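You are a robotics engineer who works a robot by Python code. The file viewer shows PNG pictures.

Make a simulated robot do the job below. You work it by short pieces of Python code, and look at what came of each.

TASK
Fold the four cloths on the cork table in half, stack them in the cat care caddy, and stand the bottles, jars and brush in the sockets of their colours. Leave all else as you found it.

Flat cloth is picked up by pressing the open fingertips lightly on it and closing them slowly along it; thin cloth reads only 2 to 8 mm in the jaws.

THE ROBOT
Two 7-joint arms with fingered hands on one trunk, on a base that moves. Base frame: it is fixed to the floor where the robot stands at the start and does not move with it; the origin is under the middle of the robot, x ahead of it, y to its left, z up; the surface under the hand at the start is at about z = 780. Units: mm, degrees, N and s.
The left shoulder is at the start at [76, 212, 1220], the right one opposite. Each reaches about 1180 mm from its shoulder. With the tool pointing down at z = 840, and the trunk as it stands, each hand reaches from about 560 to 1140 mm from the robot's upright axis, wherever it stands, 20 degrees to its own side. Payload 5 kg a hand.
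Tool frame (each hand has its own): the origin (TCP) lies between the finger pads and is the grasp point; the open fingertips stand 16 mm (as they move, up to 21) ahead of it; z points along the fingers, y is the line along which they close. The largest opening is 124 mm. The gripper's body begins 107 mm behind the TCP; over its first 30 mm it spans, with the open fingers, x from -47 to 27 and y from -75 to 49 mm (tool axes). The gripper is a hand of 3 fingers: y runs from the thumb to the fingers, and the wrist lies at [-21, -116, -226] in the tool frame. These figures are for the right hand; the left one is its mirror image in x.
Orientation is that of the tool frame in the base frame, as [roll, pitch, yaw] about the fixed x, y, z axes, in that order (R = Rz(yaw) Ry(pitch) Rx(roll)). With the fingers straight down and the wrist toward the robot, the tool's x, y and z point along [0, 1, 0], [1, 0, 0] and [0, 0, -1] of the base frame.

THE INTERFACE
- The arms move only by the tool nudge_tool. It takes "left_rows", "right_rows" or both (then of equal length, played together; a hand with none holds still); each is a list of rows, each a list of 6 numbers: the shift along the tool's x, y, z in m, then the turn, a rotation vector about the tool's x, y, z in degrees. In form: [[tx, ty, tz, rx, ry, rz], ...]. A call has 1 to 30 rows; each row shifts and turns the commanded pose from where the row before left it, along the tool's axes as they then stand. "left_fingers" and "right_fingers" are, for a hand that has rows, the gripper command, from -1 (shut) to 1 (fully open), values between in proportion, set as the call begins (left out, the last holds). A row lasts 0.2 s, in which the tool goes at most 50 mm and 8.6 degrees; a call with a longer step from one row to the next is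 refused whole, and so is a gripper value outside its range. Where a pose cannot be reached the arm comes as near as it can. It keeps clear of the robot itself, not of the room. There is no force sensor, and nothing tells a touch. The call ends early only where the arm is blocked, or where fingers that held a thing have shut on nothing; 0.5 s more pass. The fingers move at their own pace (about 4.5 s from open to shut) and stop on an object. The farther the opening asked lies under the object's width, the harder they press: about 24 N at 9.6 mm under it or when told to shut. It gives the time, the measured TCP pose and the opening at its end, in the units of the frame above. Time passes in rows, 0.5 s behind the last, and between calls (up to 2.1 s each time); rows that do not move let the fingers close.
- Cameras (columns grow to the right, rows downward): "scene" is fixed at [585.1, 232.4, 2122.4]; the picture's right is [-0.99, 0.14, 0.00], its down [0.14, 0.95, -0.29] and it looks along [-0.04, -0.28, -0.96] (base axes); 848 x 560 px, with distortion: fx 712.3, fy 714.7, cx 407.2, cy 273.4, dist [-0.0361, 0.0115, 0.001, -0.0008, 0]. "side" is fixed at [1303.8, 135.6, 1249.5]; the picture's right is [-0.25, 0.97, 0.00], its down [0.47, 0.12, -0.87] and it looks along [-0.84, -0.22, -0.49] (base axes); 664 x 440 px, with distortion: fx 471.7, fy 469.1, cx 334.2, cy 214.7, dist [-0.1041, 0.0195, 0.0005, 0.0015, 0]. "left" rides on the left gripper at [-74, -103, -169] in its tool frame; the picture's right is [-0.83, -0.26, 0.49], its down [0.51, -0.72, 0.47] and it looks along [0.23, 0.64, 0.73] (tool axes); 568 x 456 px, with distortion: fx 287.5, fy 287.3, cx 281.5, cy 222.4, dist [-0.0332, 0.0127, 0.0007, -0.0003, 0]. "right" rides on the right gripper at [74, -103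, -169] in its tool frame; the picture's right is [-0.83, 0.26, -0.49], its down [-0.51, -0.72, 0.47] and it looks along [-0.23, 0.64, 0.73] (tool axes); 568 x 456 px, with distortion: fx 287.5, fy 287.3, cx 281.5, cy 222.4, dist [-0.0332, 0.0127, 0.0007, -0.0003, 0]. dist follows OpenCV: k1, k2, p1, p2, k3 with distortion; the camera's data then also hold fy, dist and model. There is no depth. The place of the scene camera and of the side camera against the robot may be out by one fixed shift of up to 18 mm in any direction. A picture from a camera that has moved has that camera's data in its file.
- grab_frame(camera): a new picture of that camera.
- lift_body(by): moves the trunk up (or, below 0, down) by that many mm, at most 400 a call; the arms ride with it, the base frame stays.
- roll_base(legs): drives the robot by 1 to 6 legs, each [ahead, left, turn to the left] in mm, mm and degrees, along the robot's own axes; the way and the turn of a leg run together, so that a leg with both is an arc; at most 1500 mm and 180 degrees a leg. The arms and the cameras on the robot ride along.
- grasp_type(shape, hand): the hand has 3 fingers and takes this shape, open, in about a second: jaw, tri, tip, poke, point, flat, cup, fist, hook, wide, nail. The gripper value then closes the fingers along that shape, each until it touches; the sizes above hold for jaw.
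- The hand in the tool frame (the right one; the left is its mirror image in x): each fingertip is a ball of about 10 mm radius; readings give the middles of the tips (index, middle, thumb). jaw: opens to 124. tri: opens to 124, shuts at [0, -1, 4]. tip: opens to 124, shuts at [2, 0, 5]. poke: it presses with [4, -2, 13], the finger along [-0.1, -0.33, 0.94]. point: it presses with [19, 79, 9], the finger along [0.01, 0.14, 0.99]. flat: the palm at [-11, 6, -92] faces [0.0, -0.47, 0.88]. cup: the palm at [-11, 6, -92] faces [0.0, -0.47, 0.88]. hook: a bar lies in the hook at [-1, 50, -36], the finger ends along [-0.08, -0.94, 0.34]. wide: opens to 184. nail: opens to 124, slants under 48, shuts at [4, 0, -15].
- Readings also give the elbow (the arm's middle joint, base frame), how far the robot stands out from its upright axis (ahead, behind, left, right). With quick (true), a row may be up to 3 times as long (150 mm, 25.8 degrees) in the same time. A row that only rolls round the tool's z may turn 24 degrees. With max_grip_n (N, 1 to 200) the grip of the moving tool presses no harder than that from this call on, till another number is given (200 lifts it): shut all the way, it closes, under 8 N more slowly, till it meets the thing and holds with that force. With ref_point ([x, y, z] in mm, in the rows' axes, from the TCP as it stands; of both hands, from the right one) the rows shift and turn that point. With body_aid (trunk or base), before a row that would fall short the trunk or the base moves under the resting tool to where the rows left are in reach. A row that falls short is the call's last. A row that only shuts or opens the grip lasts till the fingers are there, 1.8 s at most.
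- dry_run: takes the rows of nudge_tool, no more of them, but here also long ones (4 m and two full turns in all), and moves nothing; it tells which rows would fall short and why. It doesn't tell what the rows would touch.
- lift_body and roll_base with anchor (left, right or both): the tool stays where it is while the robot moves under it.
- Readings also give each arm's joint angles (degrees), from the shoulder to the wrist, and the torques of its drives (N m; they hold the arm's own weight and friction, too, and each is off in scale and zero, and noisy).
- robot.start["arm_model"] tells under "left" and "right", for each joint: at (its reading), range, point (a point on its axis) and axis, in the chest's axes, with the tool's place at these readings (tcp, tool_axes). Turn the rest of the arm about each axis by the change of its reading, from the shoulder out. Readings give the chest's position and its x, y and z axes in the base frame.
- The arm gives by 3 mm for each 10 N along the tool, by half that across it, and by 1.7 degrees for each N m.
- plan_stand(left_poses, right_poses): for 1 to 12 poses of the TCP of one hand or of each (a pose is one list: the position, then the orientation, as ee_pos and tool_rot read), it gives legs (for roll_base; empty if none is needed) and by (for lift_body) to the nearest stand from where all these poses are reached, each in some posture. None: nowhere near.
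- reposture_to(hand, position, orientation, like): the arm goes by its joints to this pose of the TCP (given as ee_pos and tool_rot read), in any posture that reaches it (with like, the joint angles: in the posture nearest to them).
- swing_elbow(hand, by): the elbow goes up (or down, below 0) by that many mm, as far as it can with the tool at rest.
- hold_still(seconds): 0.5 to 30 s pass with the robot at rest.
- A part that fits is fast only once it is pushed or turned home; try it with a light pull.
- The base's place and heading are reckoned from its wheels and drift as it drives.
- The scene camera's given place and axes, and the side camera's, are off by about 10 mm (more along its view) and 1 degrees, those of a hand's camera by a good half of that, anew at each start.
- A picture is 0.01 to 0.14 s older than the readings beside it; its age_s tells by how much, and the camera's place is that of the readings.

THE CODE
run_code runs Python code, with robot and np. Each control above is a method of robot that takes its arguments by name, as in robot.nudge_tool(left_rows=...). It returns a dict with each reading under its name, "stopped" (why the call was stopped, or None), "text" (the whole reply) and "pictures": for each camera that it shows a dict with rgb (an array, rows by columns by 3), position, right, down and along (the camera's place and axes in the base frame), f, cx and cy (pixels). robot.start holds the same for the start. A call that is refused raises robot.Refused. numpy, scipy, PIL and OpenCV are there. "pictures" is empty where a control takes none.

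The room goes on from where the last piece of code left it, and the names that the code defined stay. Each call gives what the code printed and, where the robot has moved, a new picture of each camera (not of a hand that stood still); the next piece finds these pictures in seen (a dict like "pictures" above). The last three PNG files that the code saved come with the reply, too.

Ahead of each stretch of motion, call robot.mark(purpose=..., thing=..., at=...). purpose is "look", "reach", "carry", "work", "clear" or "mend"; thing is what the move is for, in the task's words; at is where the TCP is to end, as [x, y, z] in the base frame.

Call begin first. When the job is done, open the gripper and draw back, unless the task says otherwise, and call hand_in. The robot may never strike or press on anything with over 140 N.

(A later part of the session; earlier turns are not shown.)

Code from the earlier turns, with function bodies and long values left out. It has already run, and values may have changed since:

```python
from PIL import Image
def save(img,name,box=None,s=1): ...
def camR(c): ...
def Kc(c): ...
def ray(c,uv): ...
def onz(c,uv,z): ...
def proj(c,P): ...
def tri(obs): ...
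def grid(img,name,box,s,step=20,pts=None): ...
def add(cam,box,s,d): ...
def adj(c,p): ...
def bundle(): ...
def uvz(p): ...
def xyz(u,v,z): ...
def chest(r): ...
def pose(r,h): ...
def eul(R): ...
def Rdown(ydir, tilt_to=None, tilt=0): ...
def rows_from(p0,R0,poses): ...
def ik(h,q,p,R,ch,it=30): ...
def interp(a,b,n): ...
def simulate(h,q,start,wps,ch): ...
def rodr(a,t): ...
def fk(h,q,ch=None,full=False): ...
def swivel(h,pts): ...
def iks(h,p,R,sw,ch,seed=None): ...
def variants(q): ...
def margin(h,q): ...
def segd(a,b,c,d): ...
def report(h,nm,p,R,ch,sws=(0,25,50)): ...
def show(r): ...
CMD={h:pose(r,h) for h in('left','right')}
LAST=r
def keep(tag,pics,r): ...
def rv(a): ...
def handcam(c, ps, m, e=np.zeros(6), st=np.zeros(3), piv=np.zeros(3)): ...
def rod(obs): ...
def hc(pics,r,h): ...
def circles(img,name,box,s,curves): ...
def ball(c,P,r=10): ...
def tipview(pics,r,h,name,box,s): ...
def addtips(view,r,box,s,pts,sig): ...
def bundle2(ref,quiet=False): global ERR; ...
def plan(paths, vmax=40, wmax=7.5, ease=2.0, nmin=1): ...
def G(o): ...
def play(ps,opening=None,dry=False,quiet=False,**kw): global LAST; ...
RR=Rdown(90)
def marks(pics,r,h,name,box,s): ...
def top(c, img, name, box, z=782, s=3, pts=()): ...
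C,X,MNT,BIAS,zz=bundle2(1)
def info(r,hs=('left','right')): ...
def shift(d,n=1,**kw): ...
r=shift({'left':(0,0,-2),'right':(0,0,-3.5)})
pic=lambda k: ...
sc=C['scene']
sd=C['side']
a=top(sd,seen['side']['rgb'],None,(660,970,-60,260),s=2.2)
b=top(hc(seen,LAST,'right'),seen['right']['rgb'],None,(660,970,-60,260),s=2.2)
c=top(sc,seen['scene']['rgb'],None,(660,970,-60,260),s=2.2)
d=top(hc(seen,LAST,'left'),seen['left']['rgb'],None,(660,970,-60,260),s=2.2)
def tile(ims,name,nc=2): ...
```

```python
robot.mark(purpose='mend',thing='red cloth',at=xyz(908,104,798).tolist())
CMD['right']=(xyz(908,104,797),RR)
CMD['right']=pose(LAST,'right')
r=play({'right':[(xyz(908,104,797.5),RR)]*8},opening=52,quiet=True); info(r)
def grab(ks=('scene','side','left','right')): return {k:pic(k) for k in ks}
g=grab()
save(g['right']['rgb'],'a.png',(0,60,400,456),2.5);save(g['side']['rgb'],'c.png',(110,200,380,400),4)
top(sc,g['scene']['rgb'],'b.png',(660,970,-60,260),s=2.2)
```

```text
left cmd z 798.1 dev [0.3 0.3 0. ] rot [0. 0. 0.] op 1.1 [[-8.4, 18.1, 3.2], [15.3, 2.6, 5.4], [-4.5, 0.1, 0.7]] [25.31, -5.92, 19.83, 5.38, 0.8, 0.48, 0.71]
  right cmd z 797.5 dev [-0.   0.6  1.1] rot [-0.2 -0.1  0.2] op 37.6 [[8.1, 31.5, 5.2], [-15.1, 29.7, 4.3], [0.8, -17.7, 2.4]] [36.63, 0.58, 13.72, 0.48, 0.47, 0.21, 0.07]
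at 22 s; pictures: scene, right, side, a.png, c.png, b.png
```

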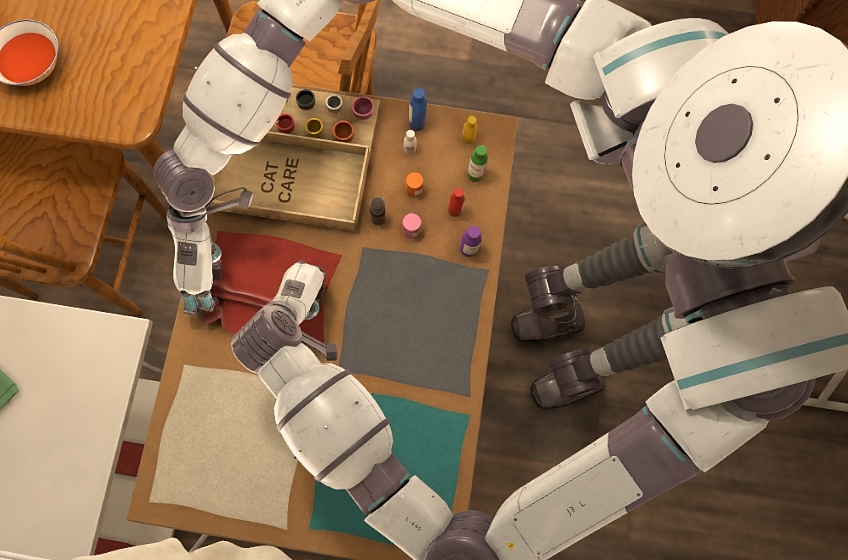

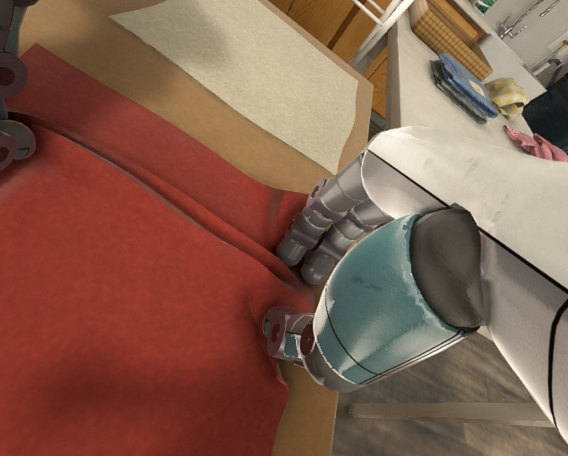

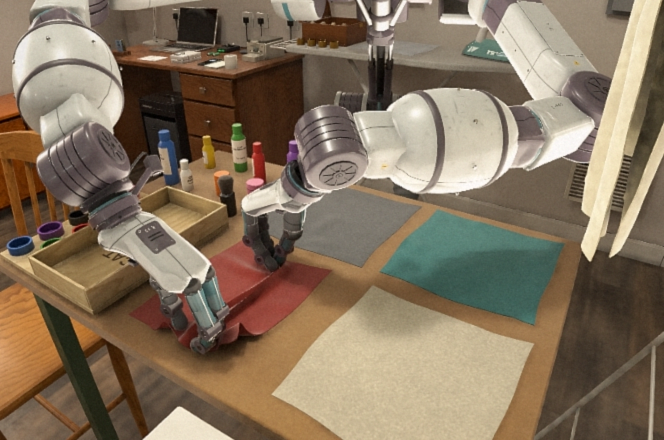

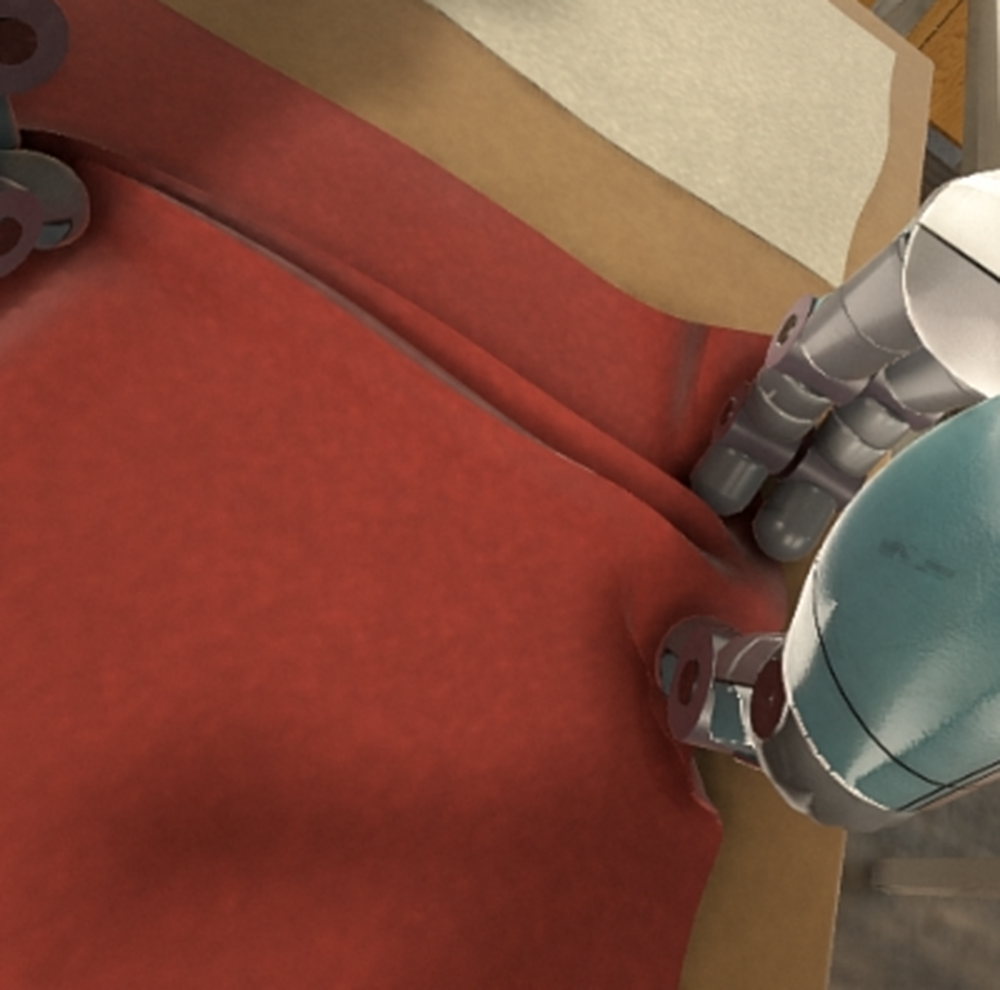

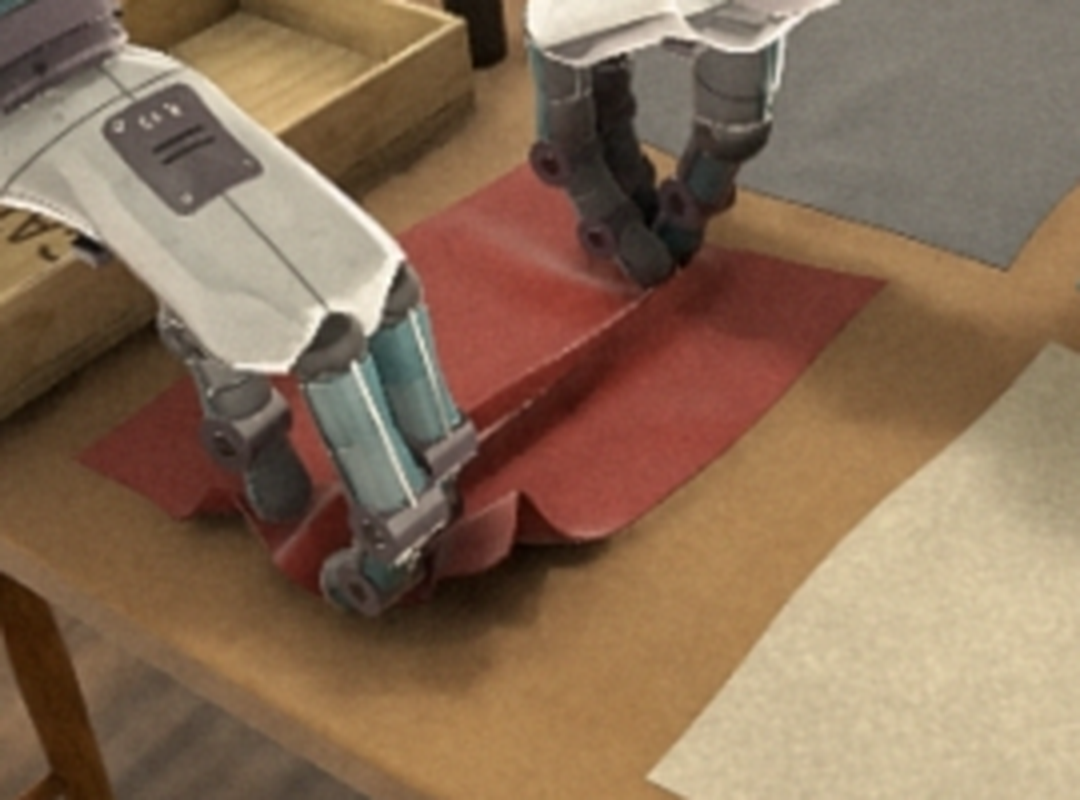

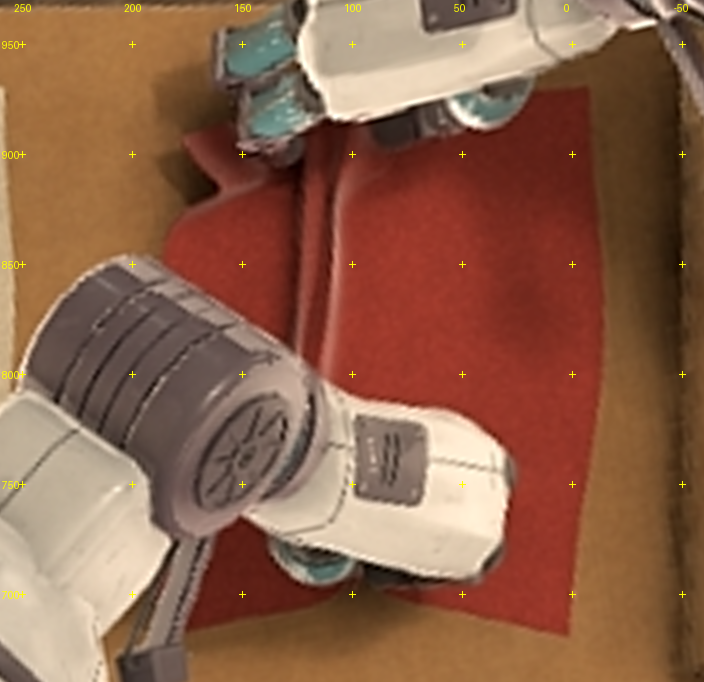

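```python
r=play({'right':[(xyz(908,104,z),RR) for z in (803,812,822,828,828)]},quiet=True); info(r)
g=grab()
save(g['right']['rgb'],'a.png',(0,60,400,456),2.5);save(g['side']['rgb'],'c.png',(110,200,380,400),4)
tile([top(sc,g['scene']['rgb'],None,(660,970,-60,260),s=2.2),top(hc(g,r,'right'),g['right']['rgb'],None,(660,970,-60,260),s=2.2)],'b.png')
```

```text
left cmd z 798.1 dev [ 0.7  0.4 -0.2] rot [-0.  -0.1 -0. ] op 1.1 [[-8.4, 18.1, 3.2], [15.3, 2.6, 5.4], [-4.5, 0.1, 0.7]] [25.11, -6.86, 20.48, 5.57, 0.65, 0.56, 0.74]
  right cmd z 828.0 dev [-0.4  0.5 -0.2] rot [-0.1 -0.1  0.2] op 50.2 [[8.0, 36.5, 5.0], [-14.9, 36.7, 4.8], [0.0, -36.2, 3.8]] [38.15, -1.46, 15.83, 0.04, 0.84, 0.59, 0.15]
at 23 s; pictures: scene, right, side, a.png, c.png, b.png
```

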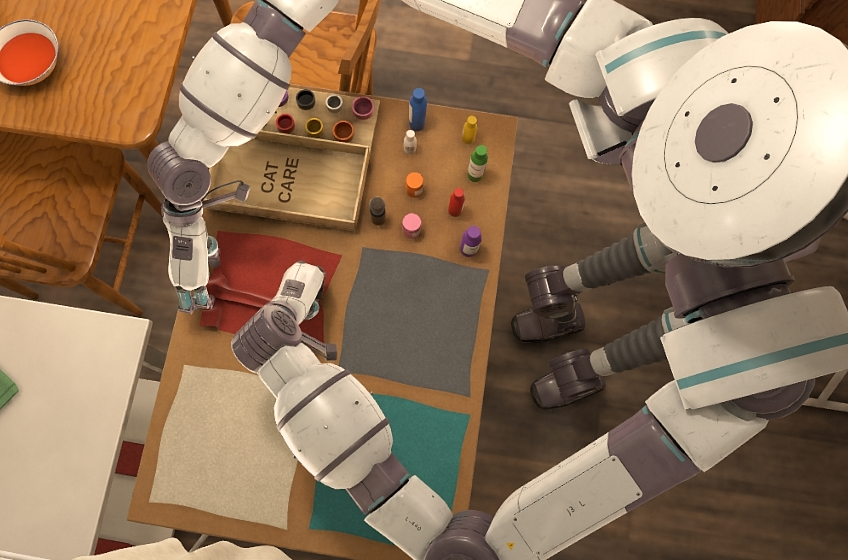

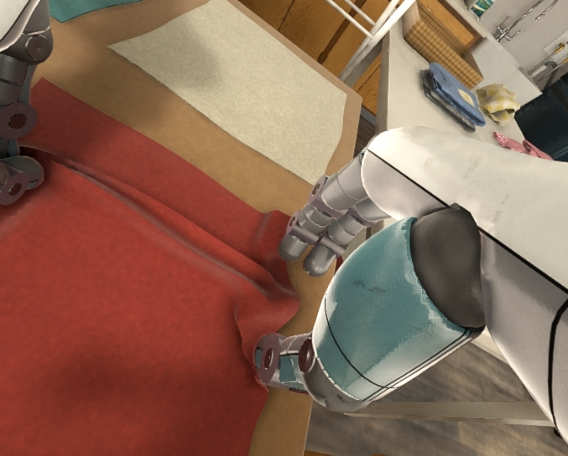

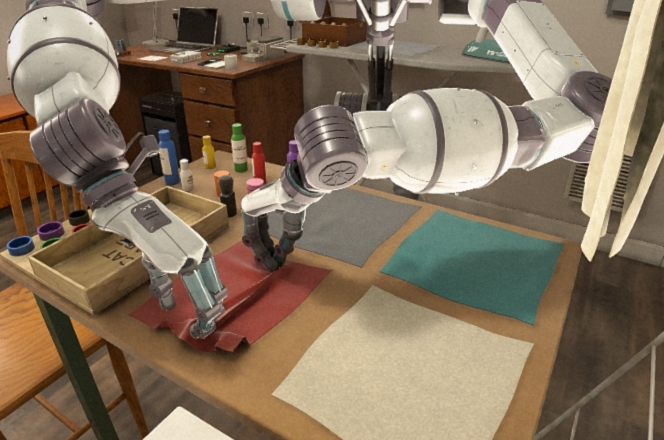

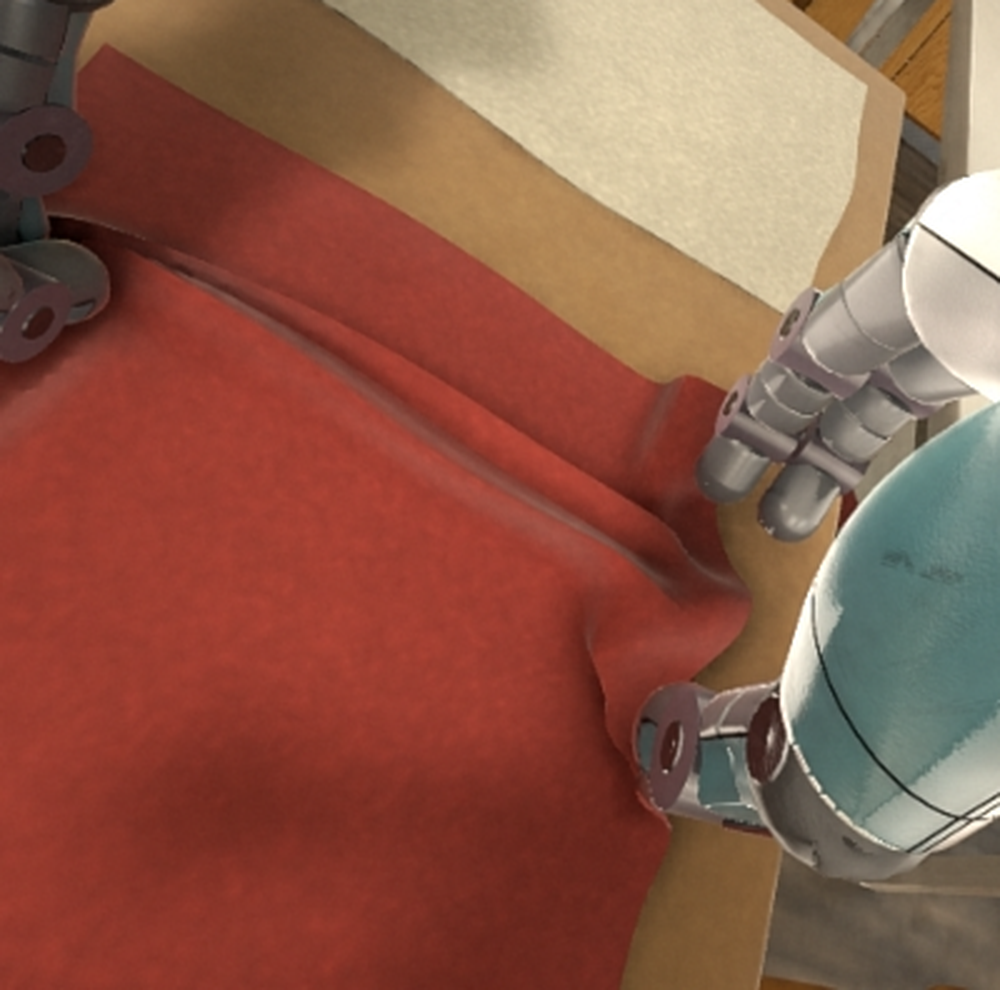

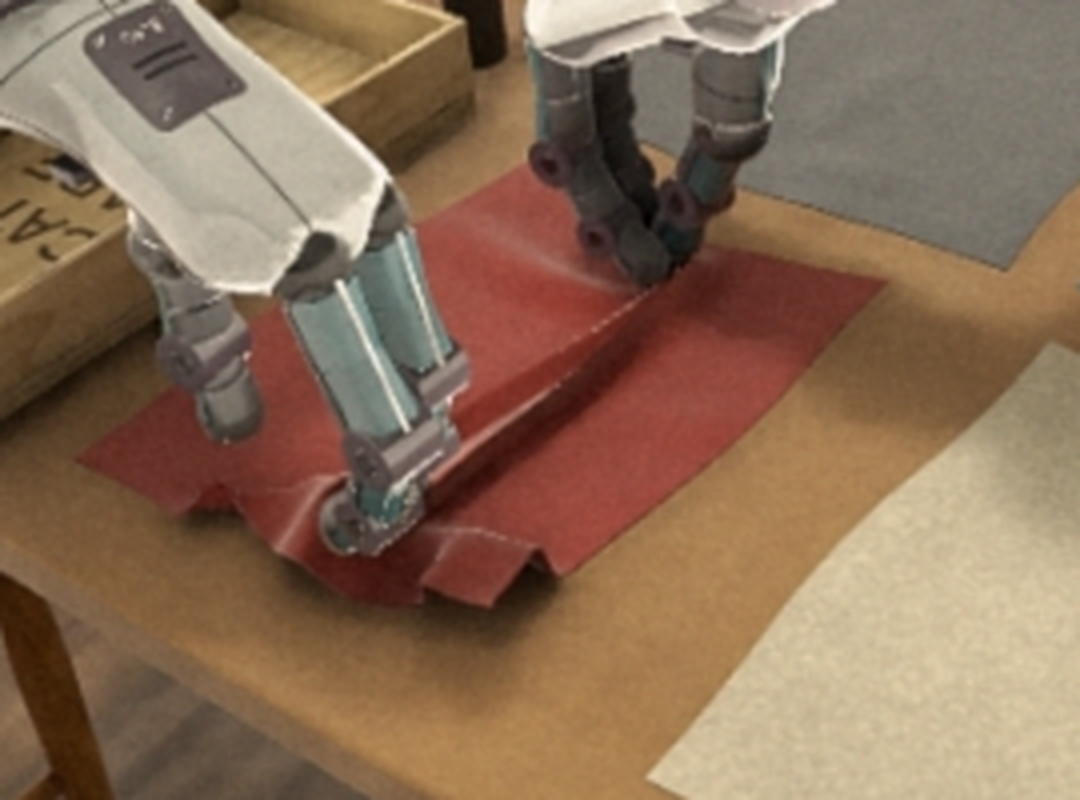

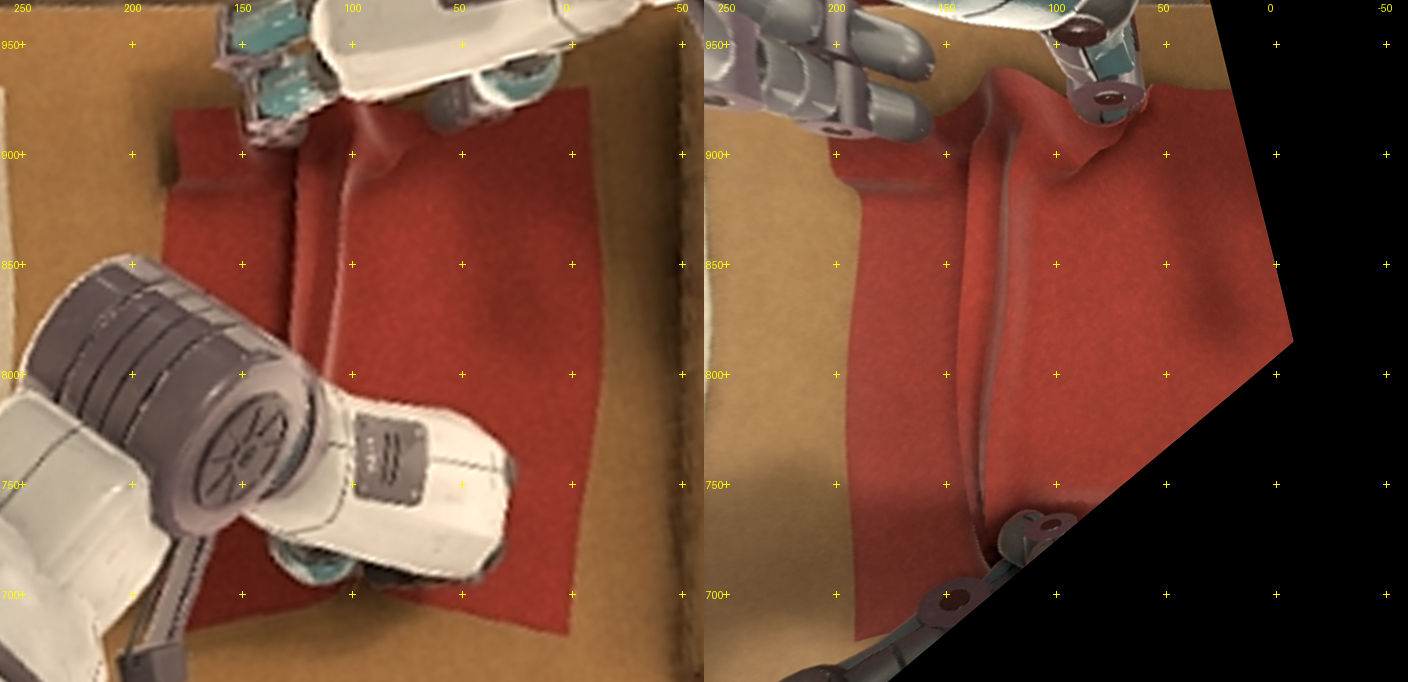

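```python
def tx(R,a): return R@rv([a,0,0])
robot.mark(purpose='mend',thing='red cloth',at=xyz(858,110,795).tolist())
r=play(plan({'right':[(xyz(862,110,828),tx(RR,-.6)),(xyz(858,110,812),tx(RR,-.6))]},vmax=12,nmin=7),opening=85,quiet=True); info(r,['right'])
r=play(plan({'right':[(xyz(858,110,794),tx(RR,-.6))]},vmax=7),quiet=True); info(r,['right'])
g=grab()
save(g['right']['rgb'],'a.png',(0,60,400,456),2.5);save(g['side']['rgb'],'c.png',(110,200,380,400),4)
```

```text
right cmd z 812.0 dev [-0.3  0.4 -0.2] rot [ 0.1 -0.   0.2] op 84.4 [[8.1, 51.9, 4.9], [-15.0, 52.2, 4.7], [0.3, -53.6, 3.2]] [36.88, -1.25, 16.08, 1.02, 0.58, 0.8, 0.2]
  right cmd z 794.0 dev [-0.1  1.4  3.9] rot [-0.2 -0.2  0.2] op 84.0 [[8.1, 51.9, 4.9], [-15.1, 51.4, 3.7], [0.3, -53.6, 3.2]] [30.56, -1.06, 10.9, 0.5, -0.01, 0.03, 0.04]
at 27 s; pictures: scene, right, side, a.png, c.png
```

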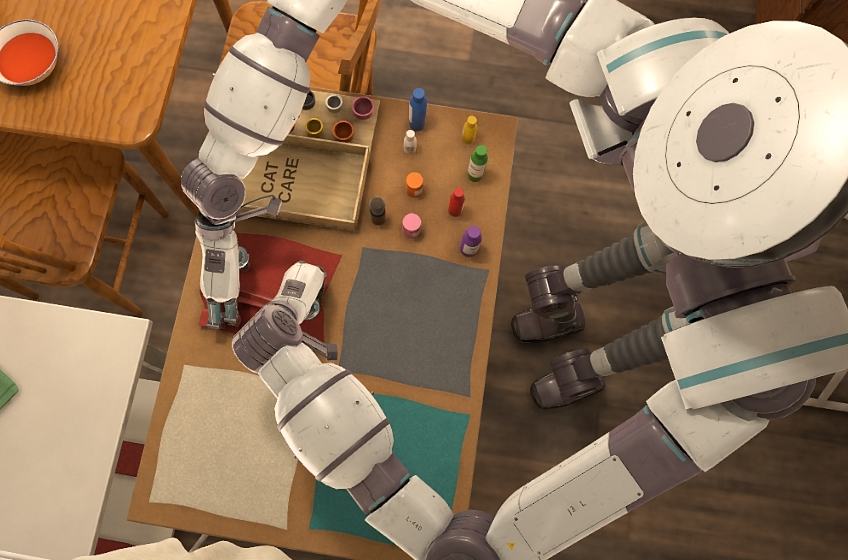

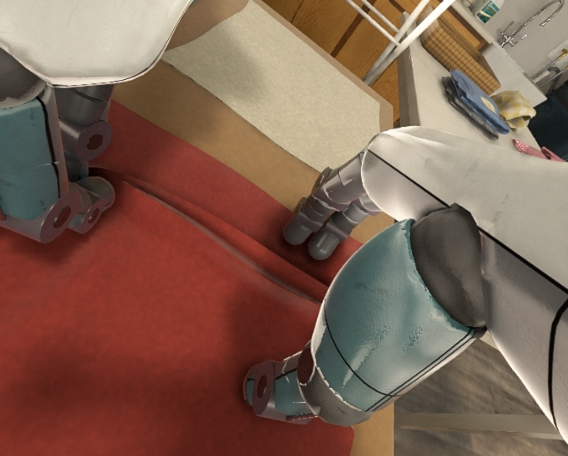

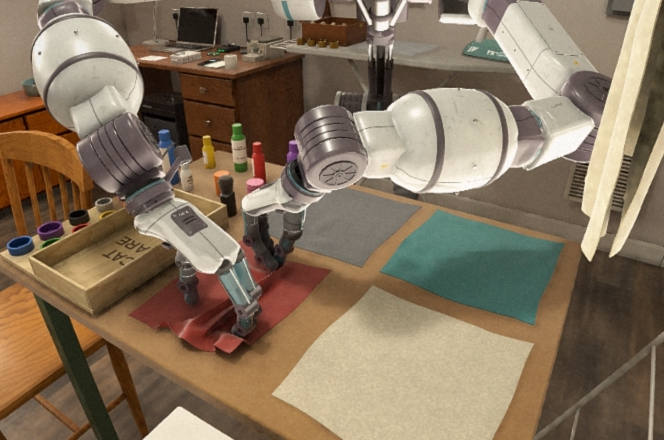

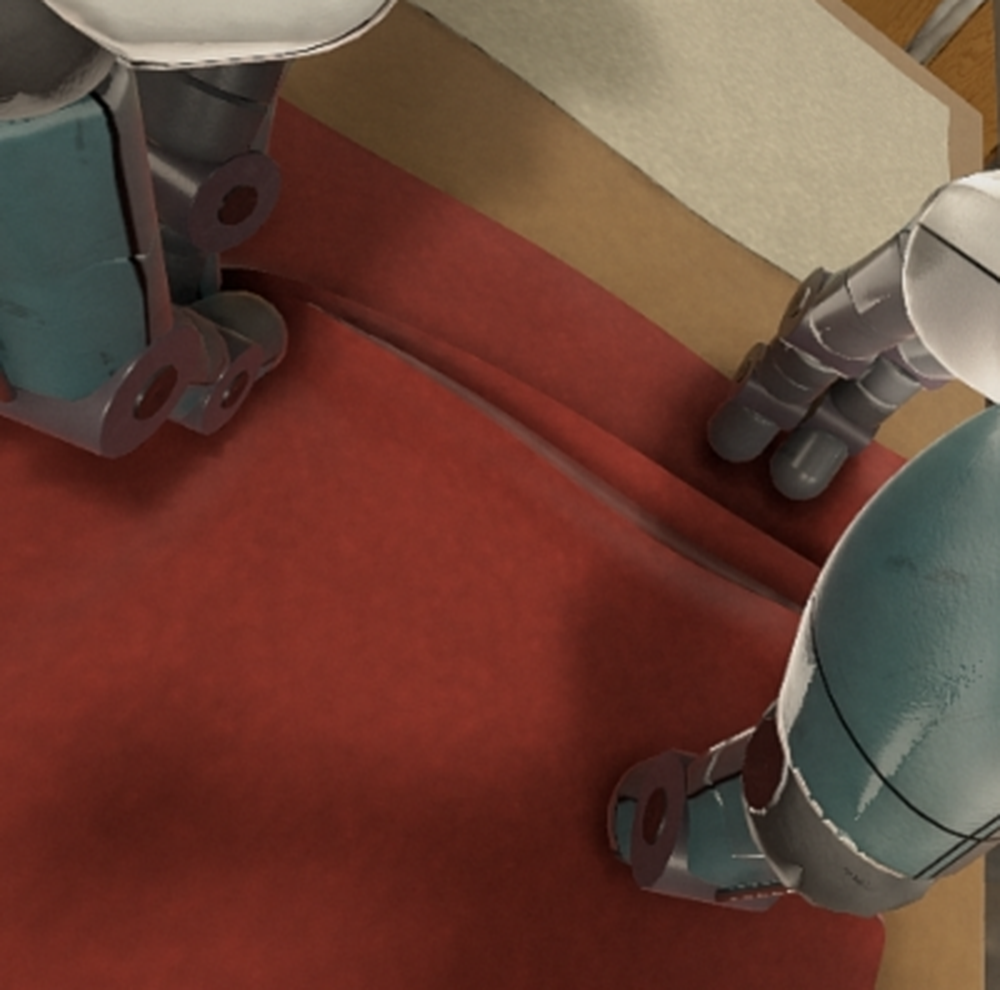

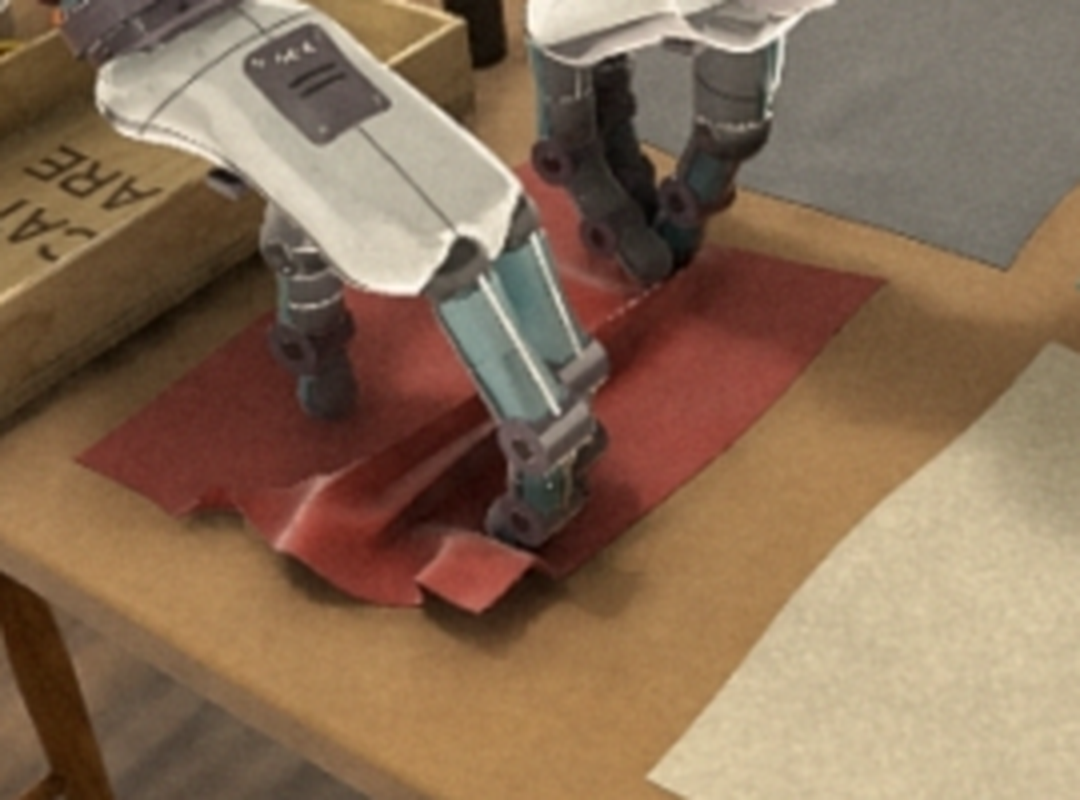

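```python
r=play({'right':interp(CMD['right'],(xyz(858,122,793.5),tx(RR,-1.4)),8)},opening=124,quiet=True); info(r,['right'])
g=grab()
save(g['right']['rgb'],'a.png',(0,60,400,456),2.5);save(g['side']['rgb'],'c.png',(110,200,380,400),4)
top(sc,g['scene']['rgb'],'b.png',(660,970,-60,260),s=2.2)
```

```text
right cmd z 793.5 dev [0.5 1.  3.3] rot [-0.2 -0.2  0.1] op 121.2 [[9.1, 72.1, 2.4], [-14.8, 71.5, 4.3], [-0.5, -73.2, 2.2]] [33.27, -1.55, 12.87, 0.78, 0.33, 0.34, 0.17]
at 29 s; pictures: scene, right, side, a.png, c.png, b.png
```

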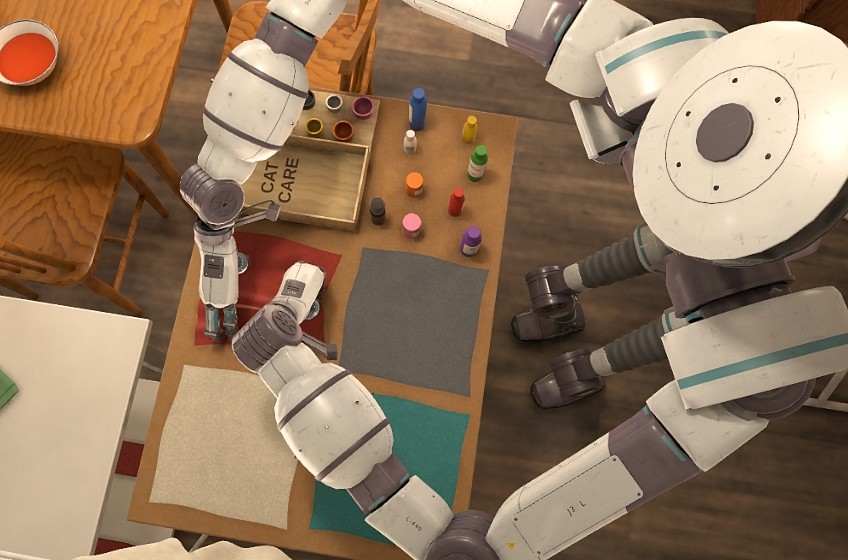

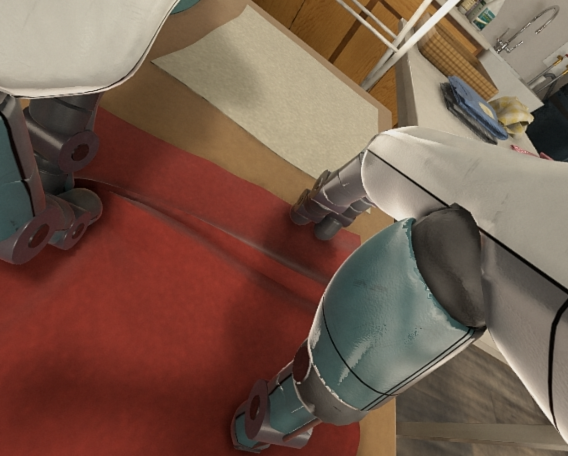

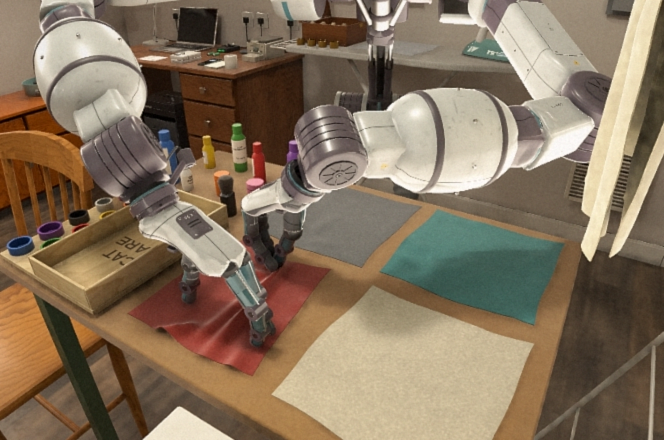

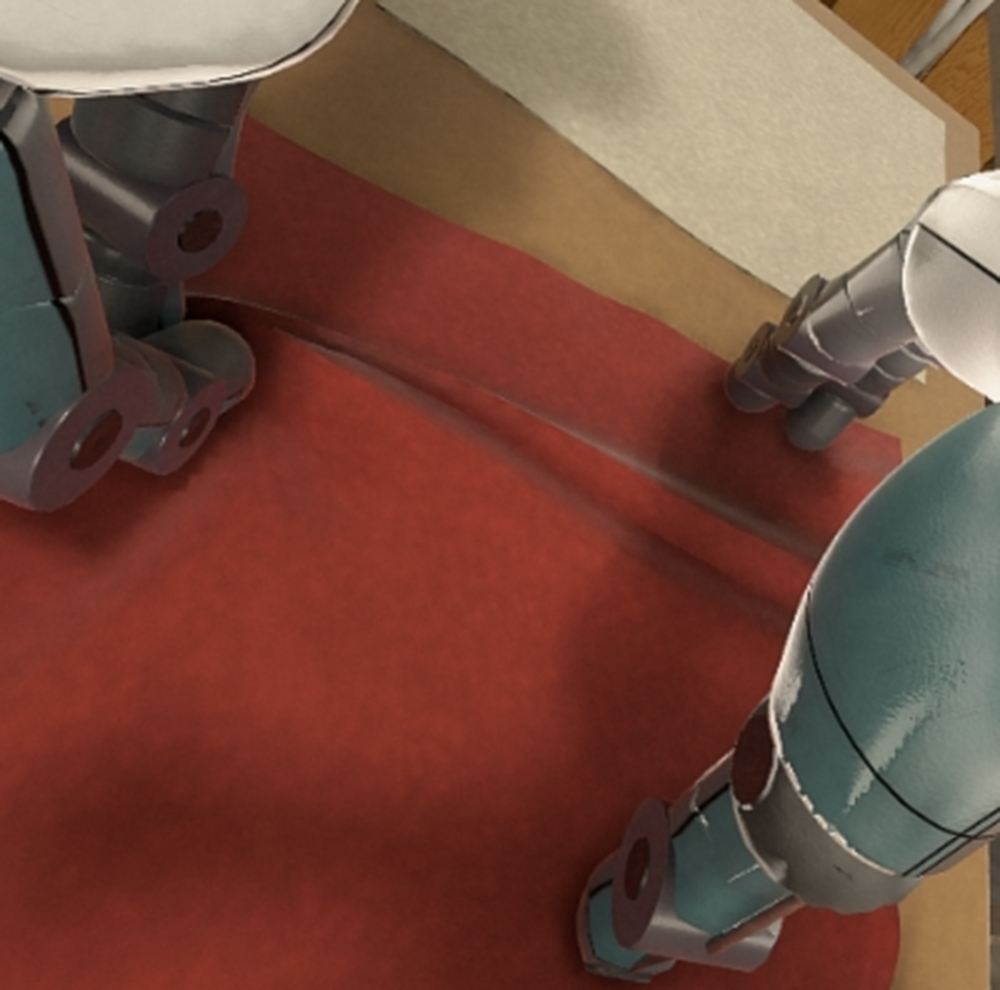

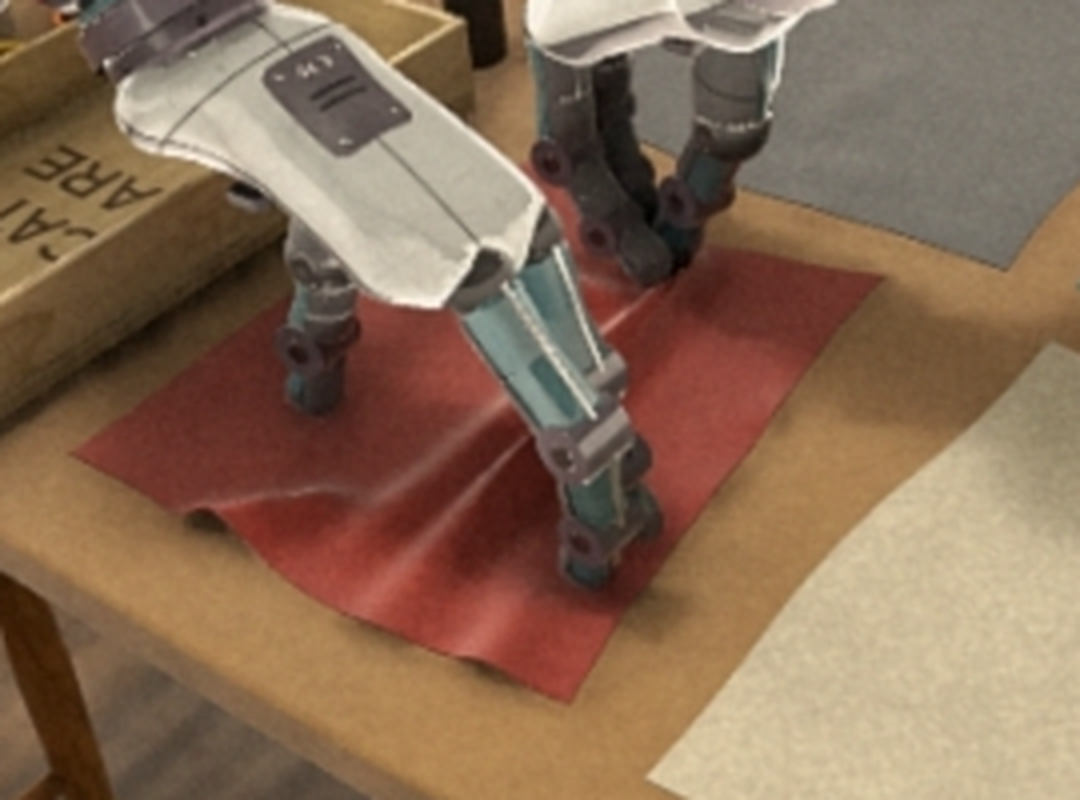

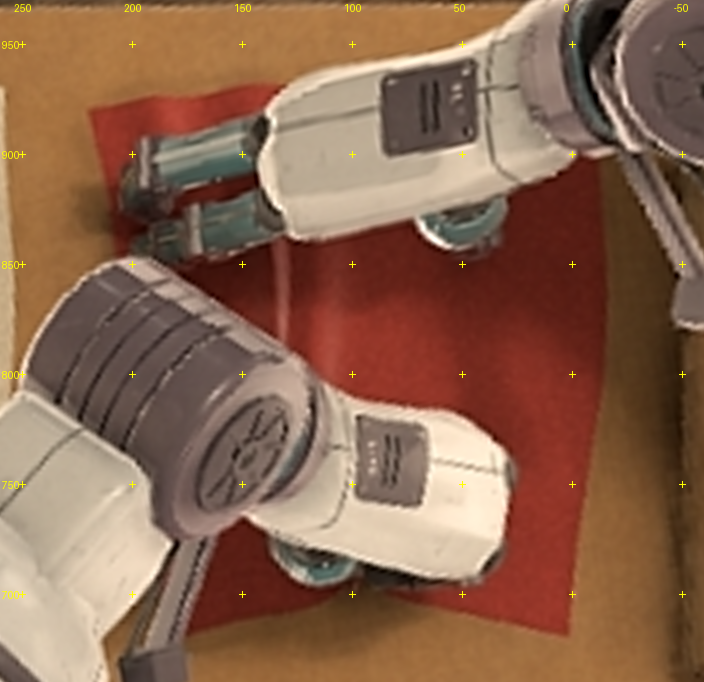

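```python
robot.mark(purpose='mend',thing='red cloth',at=xyz(902,104,795).tolist())
RRp=tx(RR,-1.0)
r=play({'right':[(xyz(858,122,z),tx(RR,-1.4)) for z in (803,815,826)]},quiet=True)
r=play(plan({'right':[(xyz(902,104,822),RRp)]},vmax=8,nmin=11),opening=56,quiet=True); info(r,['right'])
g=grab()
save(g['right']['rgb'],'a.png',(0,60,400,456),2.5);save(g['side']['rgb'],'c.png',(110,200,380,400),4)
tile([top(sc,g['scene']['rgb'],None,(660,970,-60,260),s=2.2),top(hc(g,r,'right'),g['right']['rgb'],None,(660,970,-60,260),s=2.2)],'b.png')
```

```text
right cmd z 822.0 dev [-0.1  1.4 -0.5] rot [-0.1 -0.1 -0. ] op 56.2 [[8.8, 36.7, 4.7], [-14.8, 36.5, 5.2], [0.5, -40.4, 4.3]] [39.12, -1.04, 15.49, 1.06, 0.67, 0.7, 0.24]
at 33 s; pictures: scene, right, side, a.png, c.png, b.png
```

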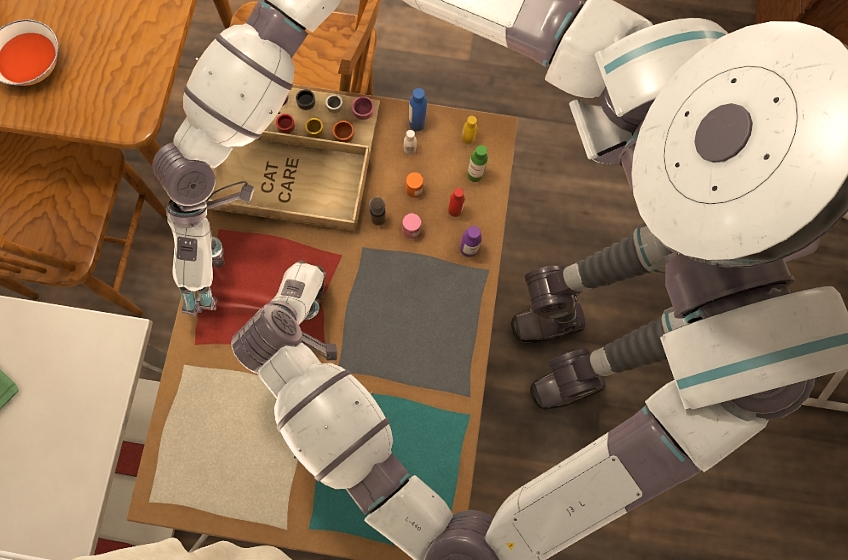

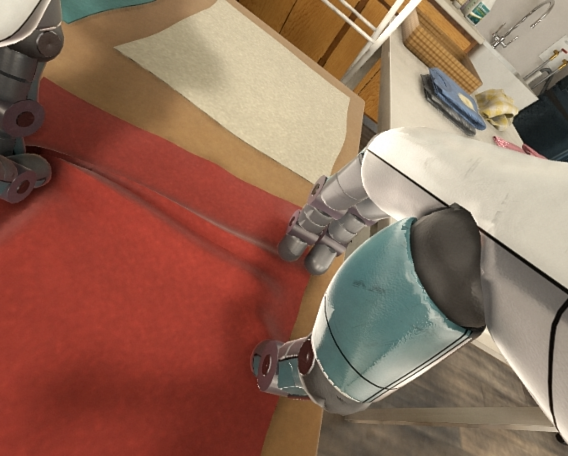

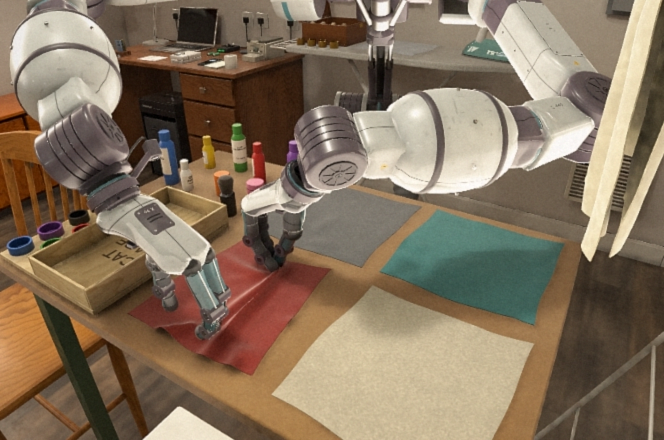

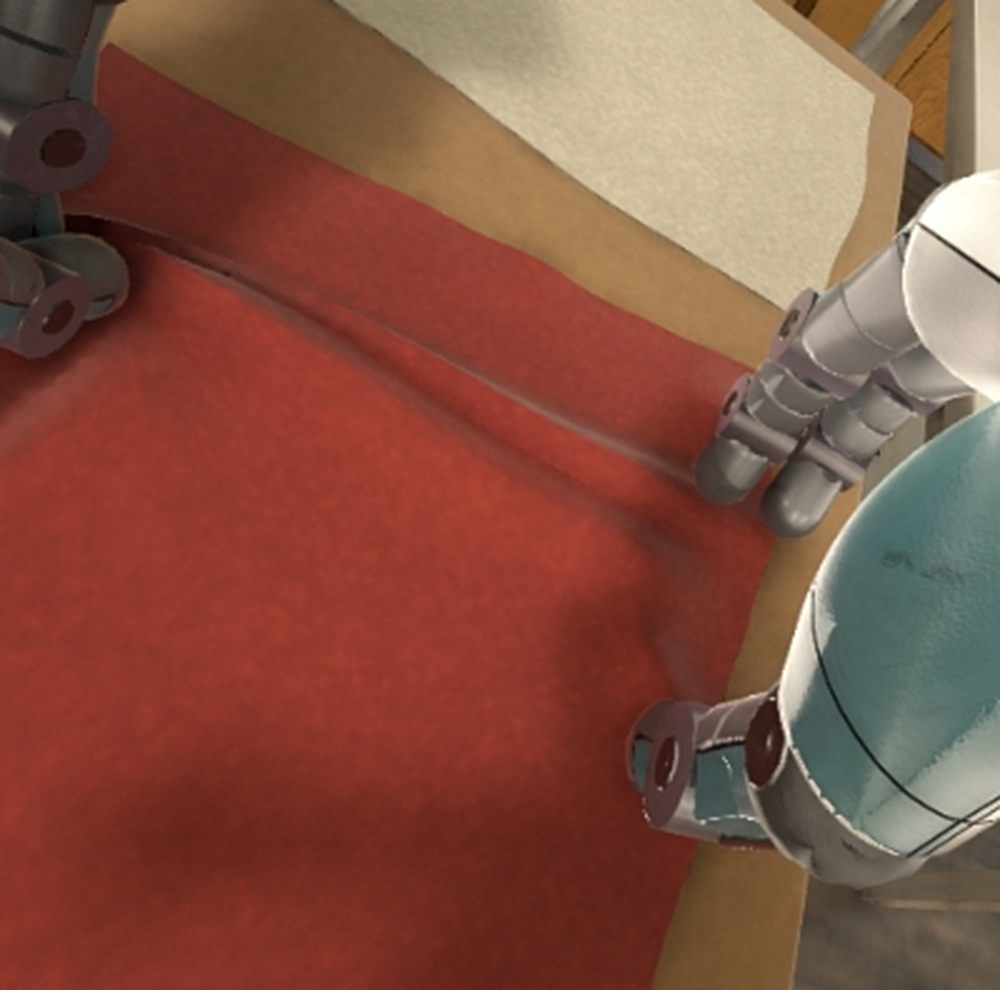

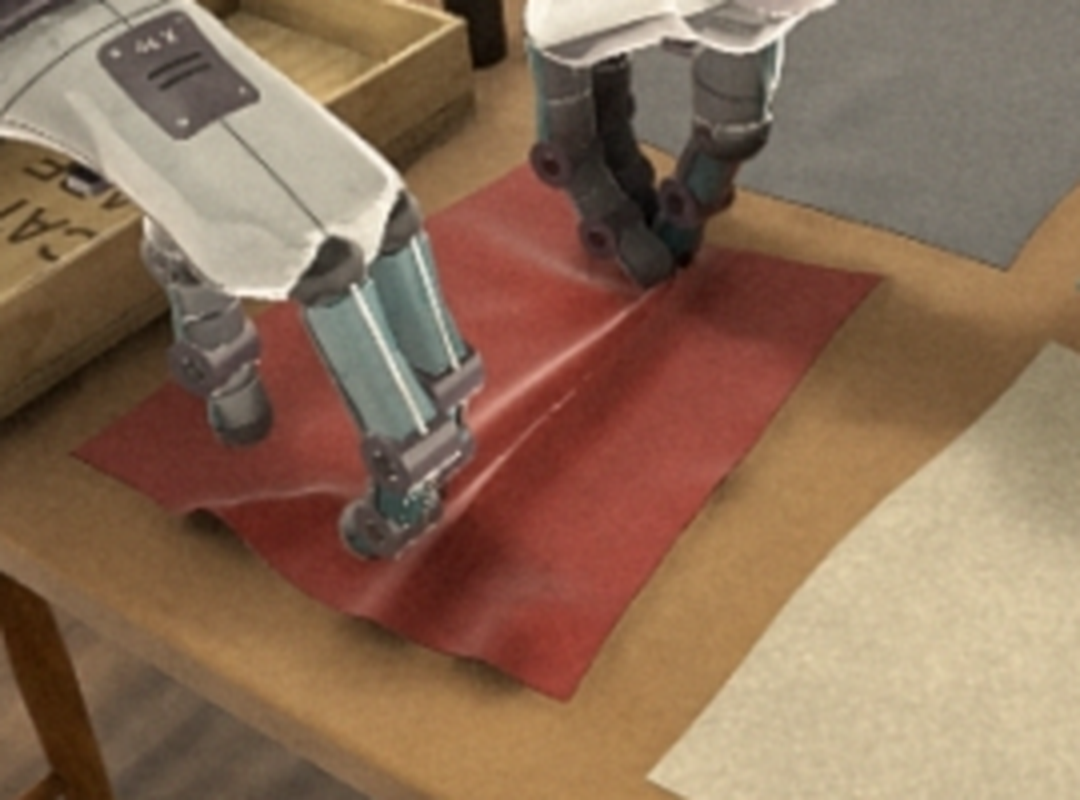

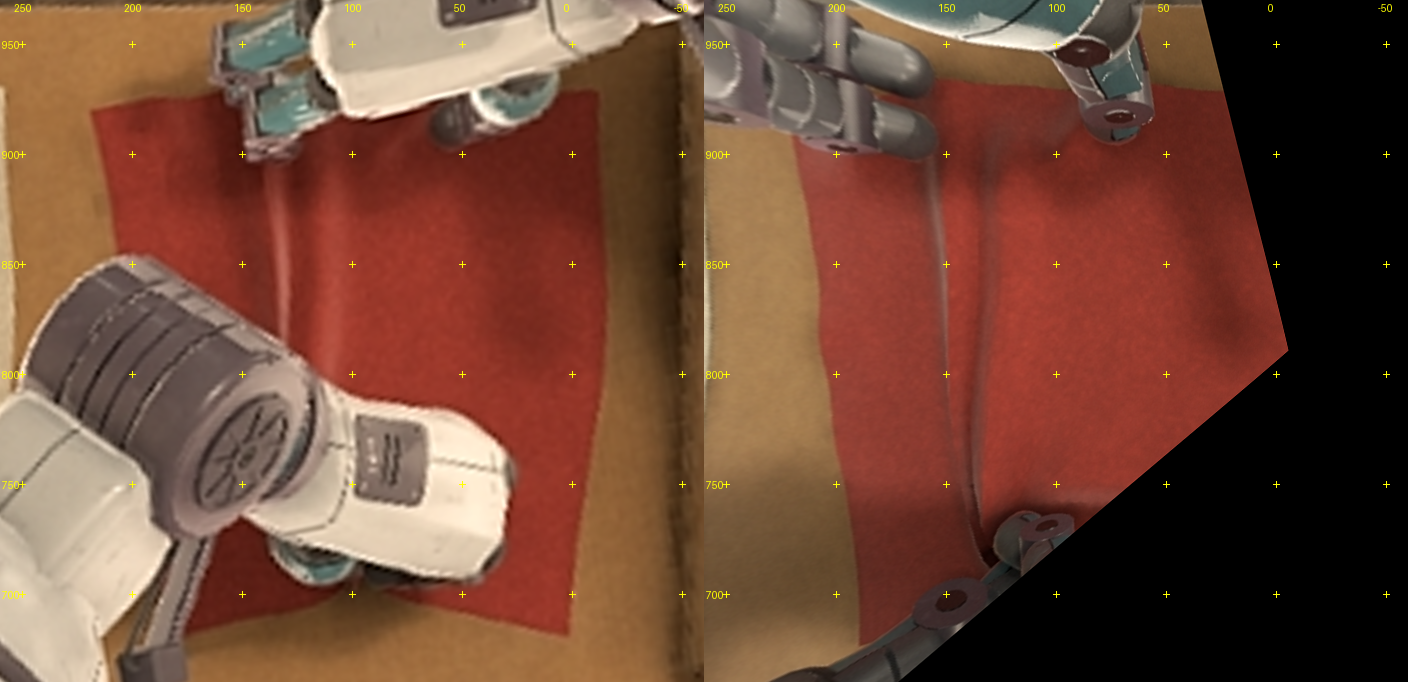

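```python
r=play(plan({'right':[(xyz(902,104,794),RRp)]},vmax=8),quiet=True); info(r,['right'])
def edges(g,r,hands=('right',),box=(660,970,-60,260)):
    tile([top(sc,g['scene']['rgb'],None,box,s=2),top(sd,g['side']['rgb'],None,box,s=2)]+[top(hc(g,r,h),g[h]['rgb'],None,box,s=2) for h in hands],'b.png')
g0=grab()
r=shift({'right':(0,0,0)},n=3,opening=34); info(r,['right'])
g=grab(); edges(g,r)
save(g['right']['rgb'],'a.png',(0,60,400,456),2.5)
tile([Image.fromarray(k['side']['rgb']).crop((110,220,350,400)).resize((720,540),Image.LANCZOS) for k in (g0,g)],'c.png')
```

```text
right cmd z 794.0 dev [0.3 0.2 5.1] rot [ 0.5 -0.2  0.1] op 56.2 [[8.6, 38.8, 5.5], [-14.8, 36.5, 5.2], [0.4, -38.6, 4.3]] [32.26, -1.14, 11.2, 0.66, 0.08, 0.48, 0.0]
  right cmd z 794.0 dev [-0.2  2.2  3.2] rot [-0.3 -0.3 -0. ] op 23.2 [[8.6, 15.6, 2.9], [-15.1, 20.6, 5.2], [1.0, -13.5, 1.1]] [34.3, 1.33, 11.5, 0.16, 0.03, -0.22, 0.08]
at 37 s; pictures: scene, right, side, b.png, a.png, c.png
```

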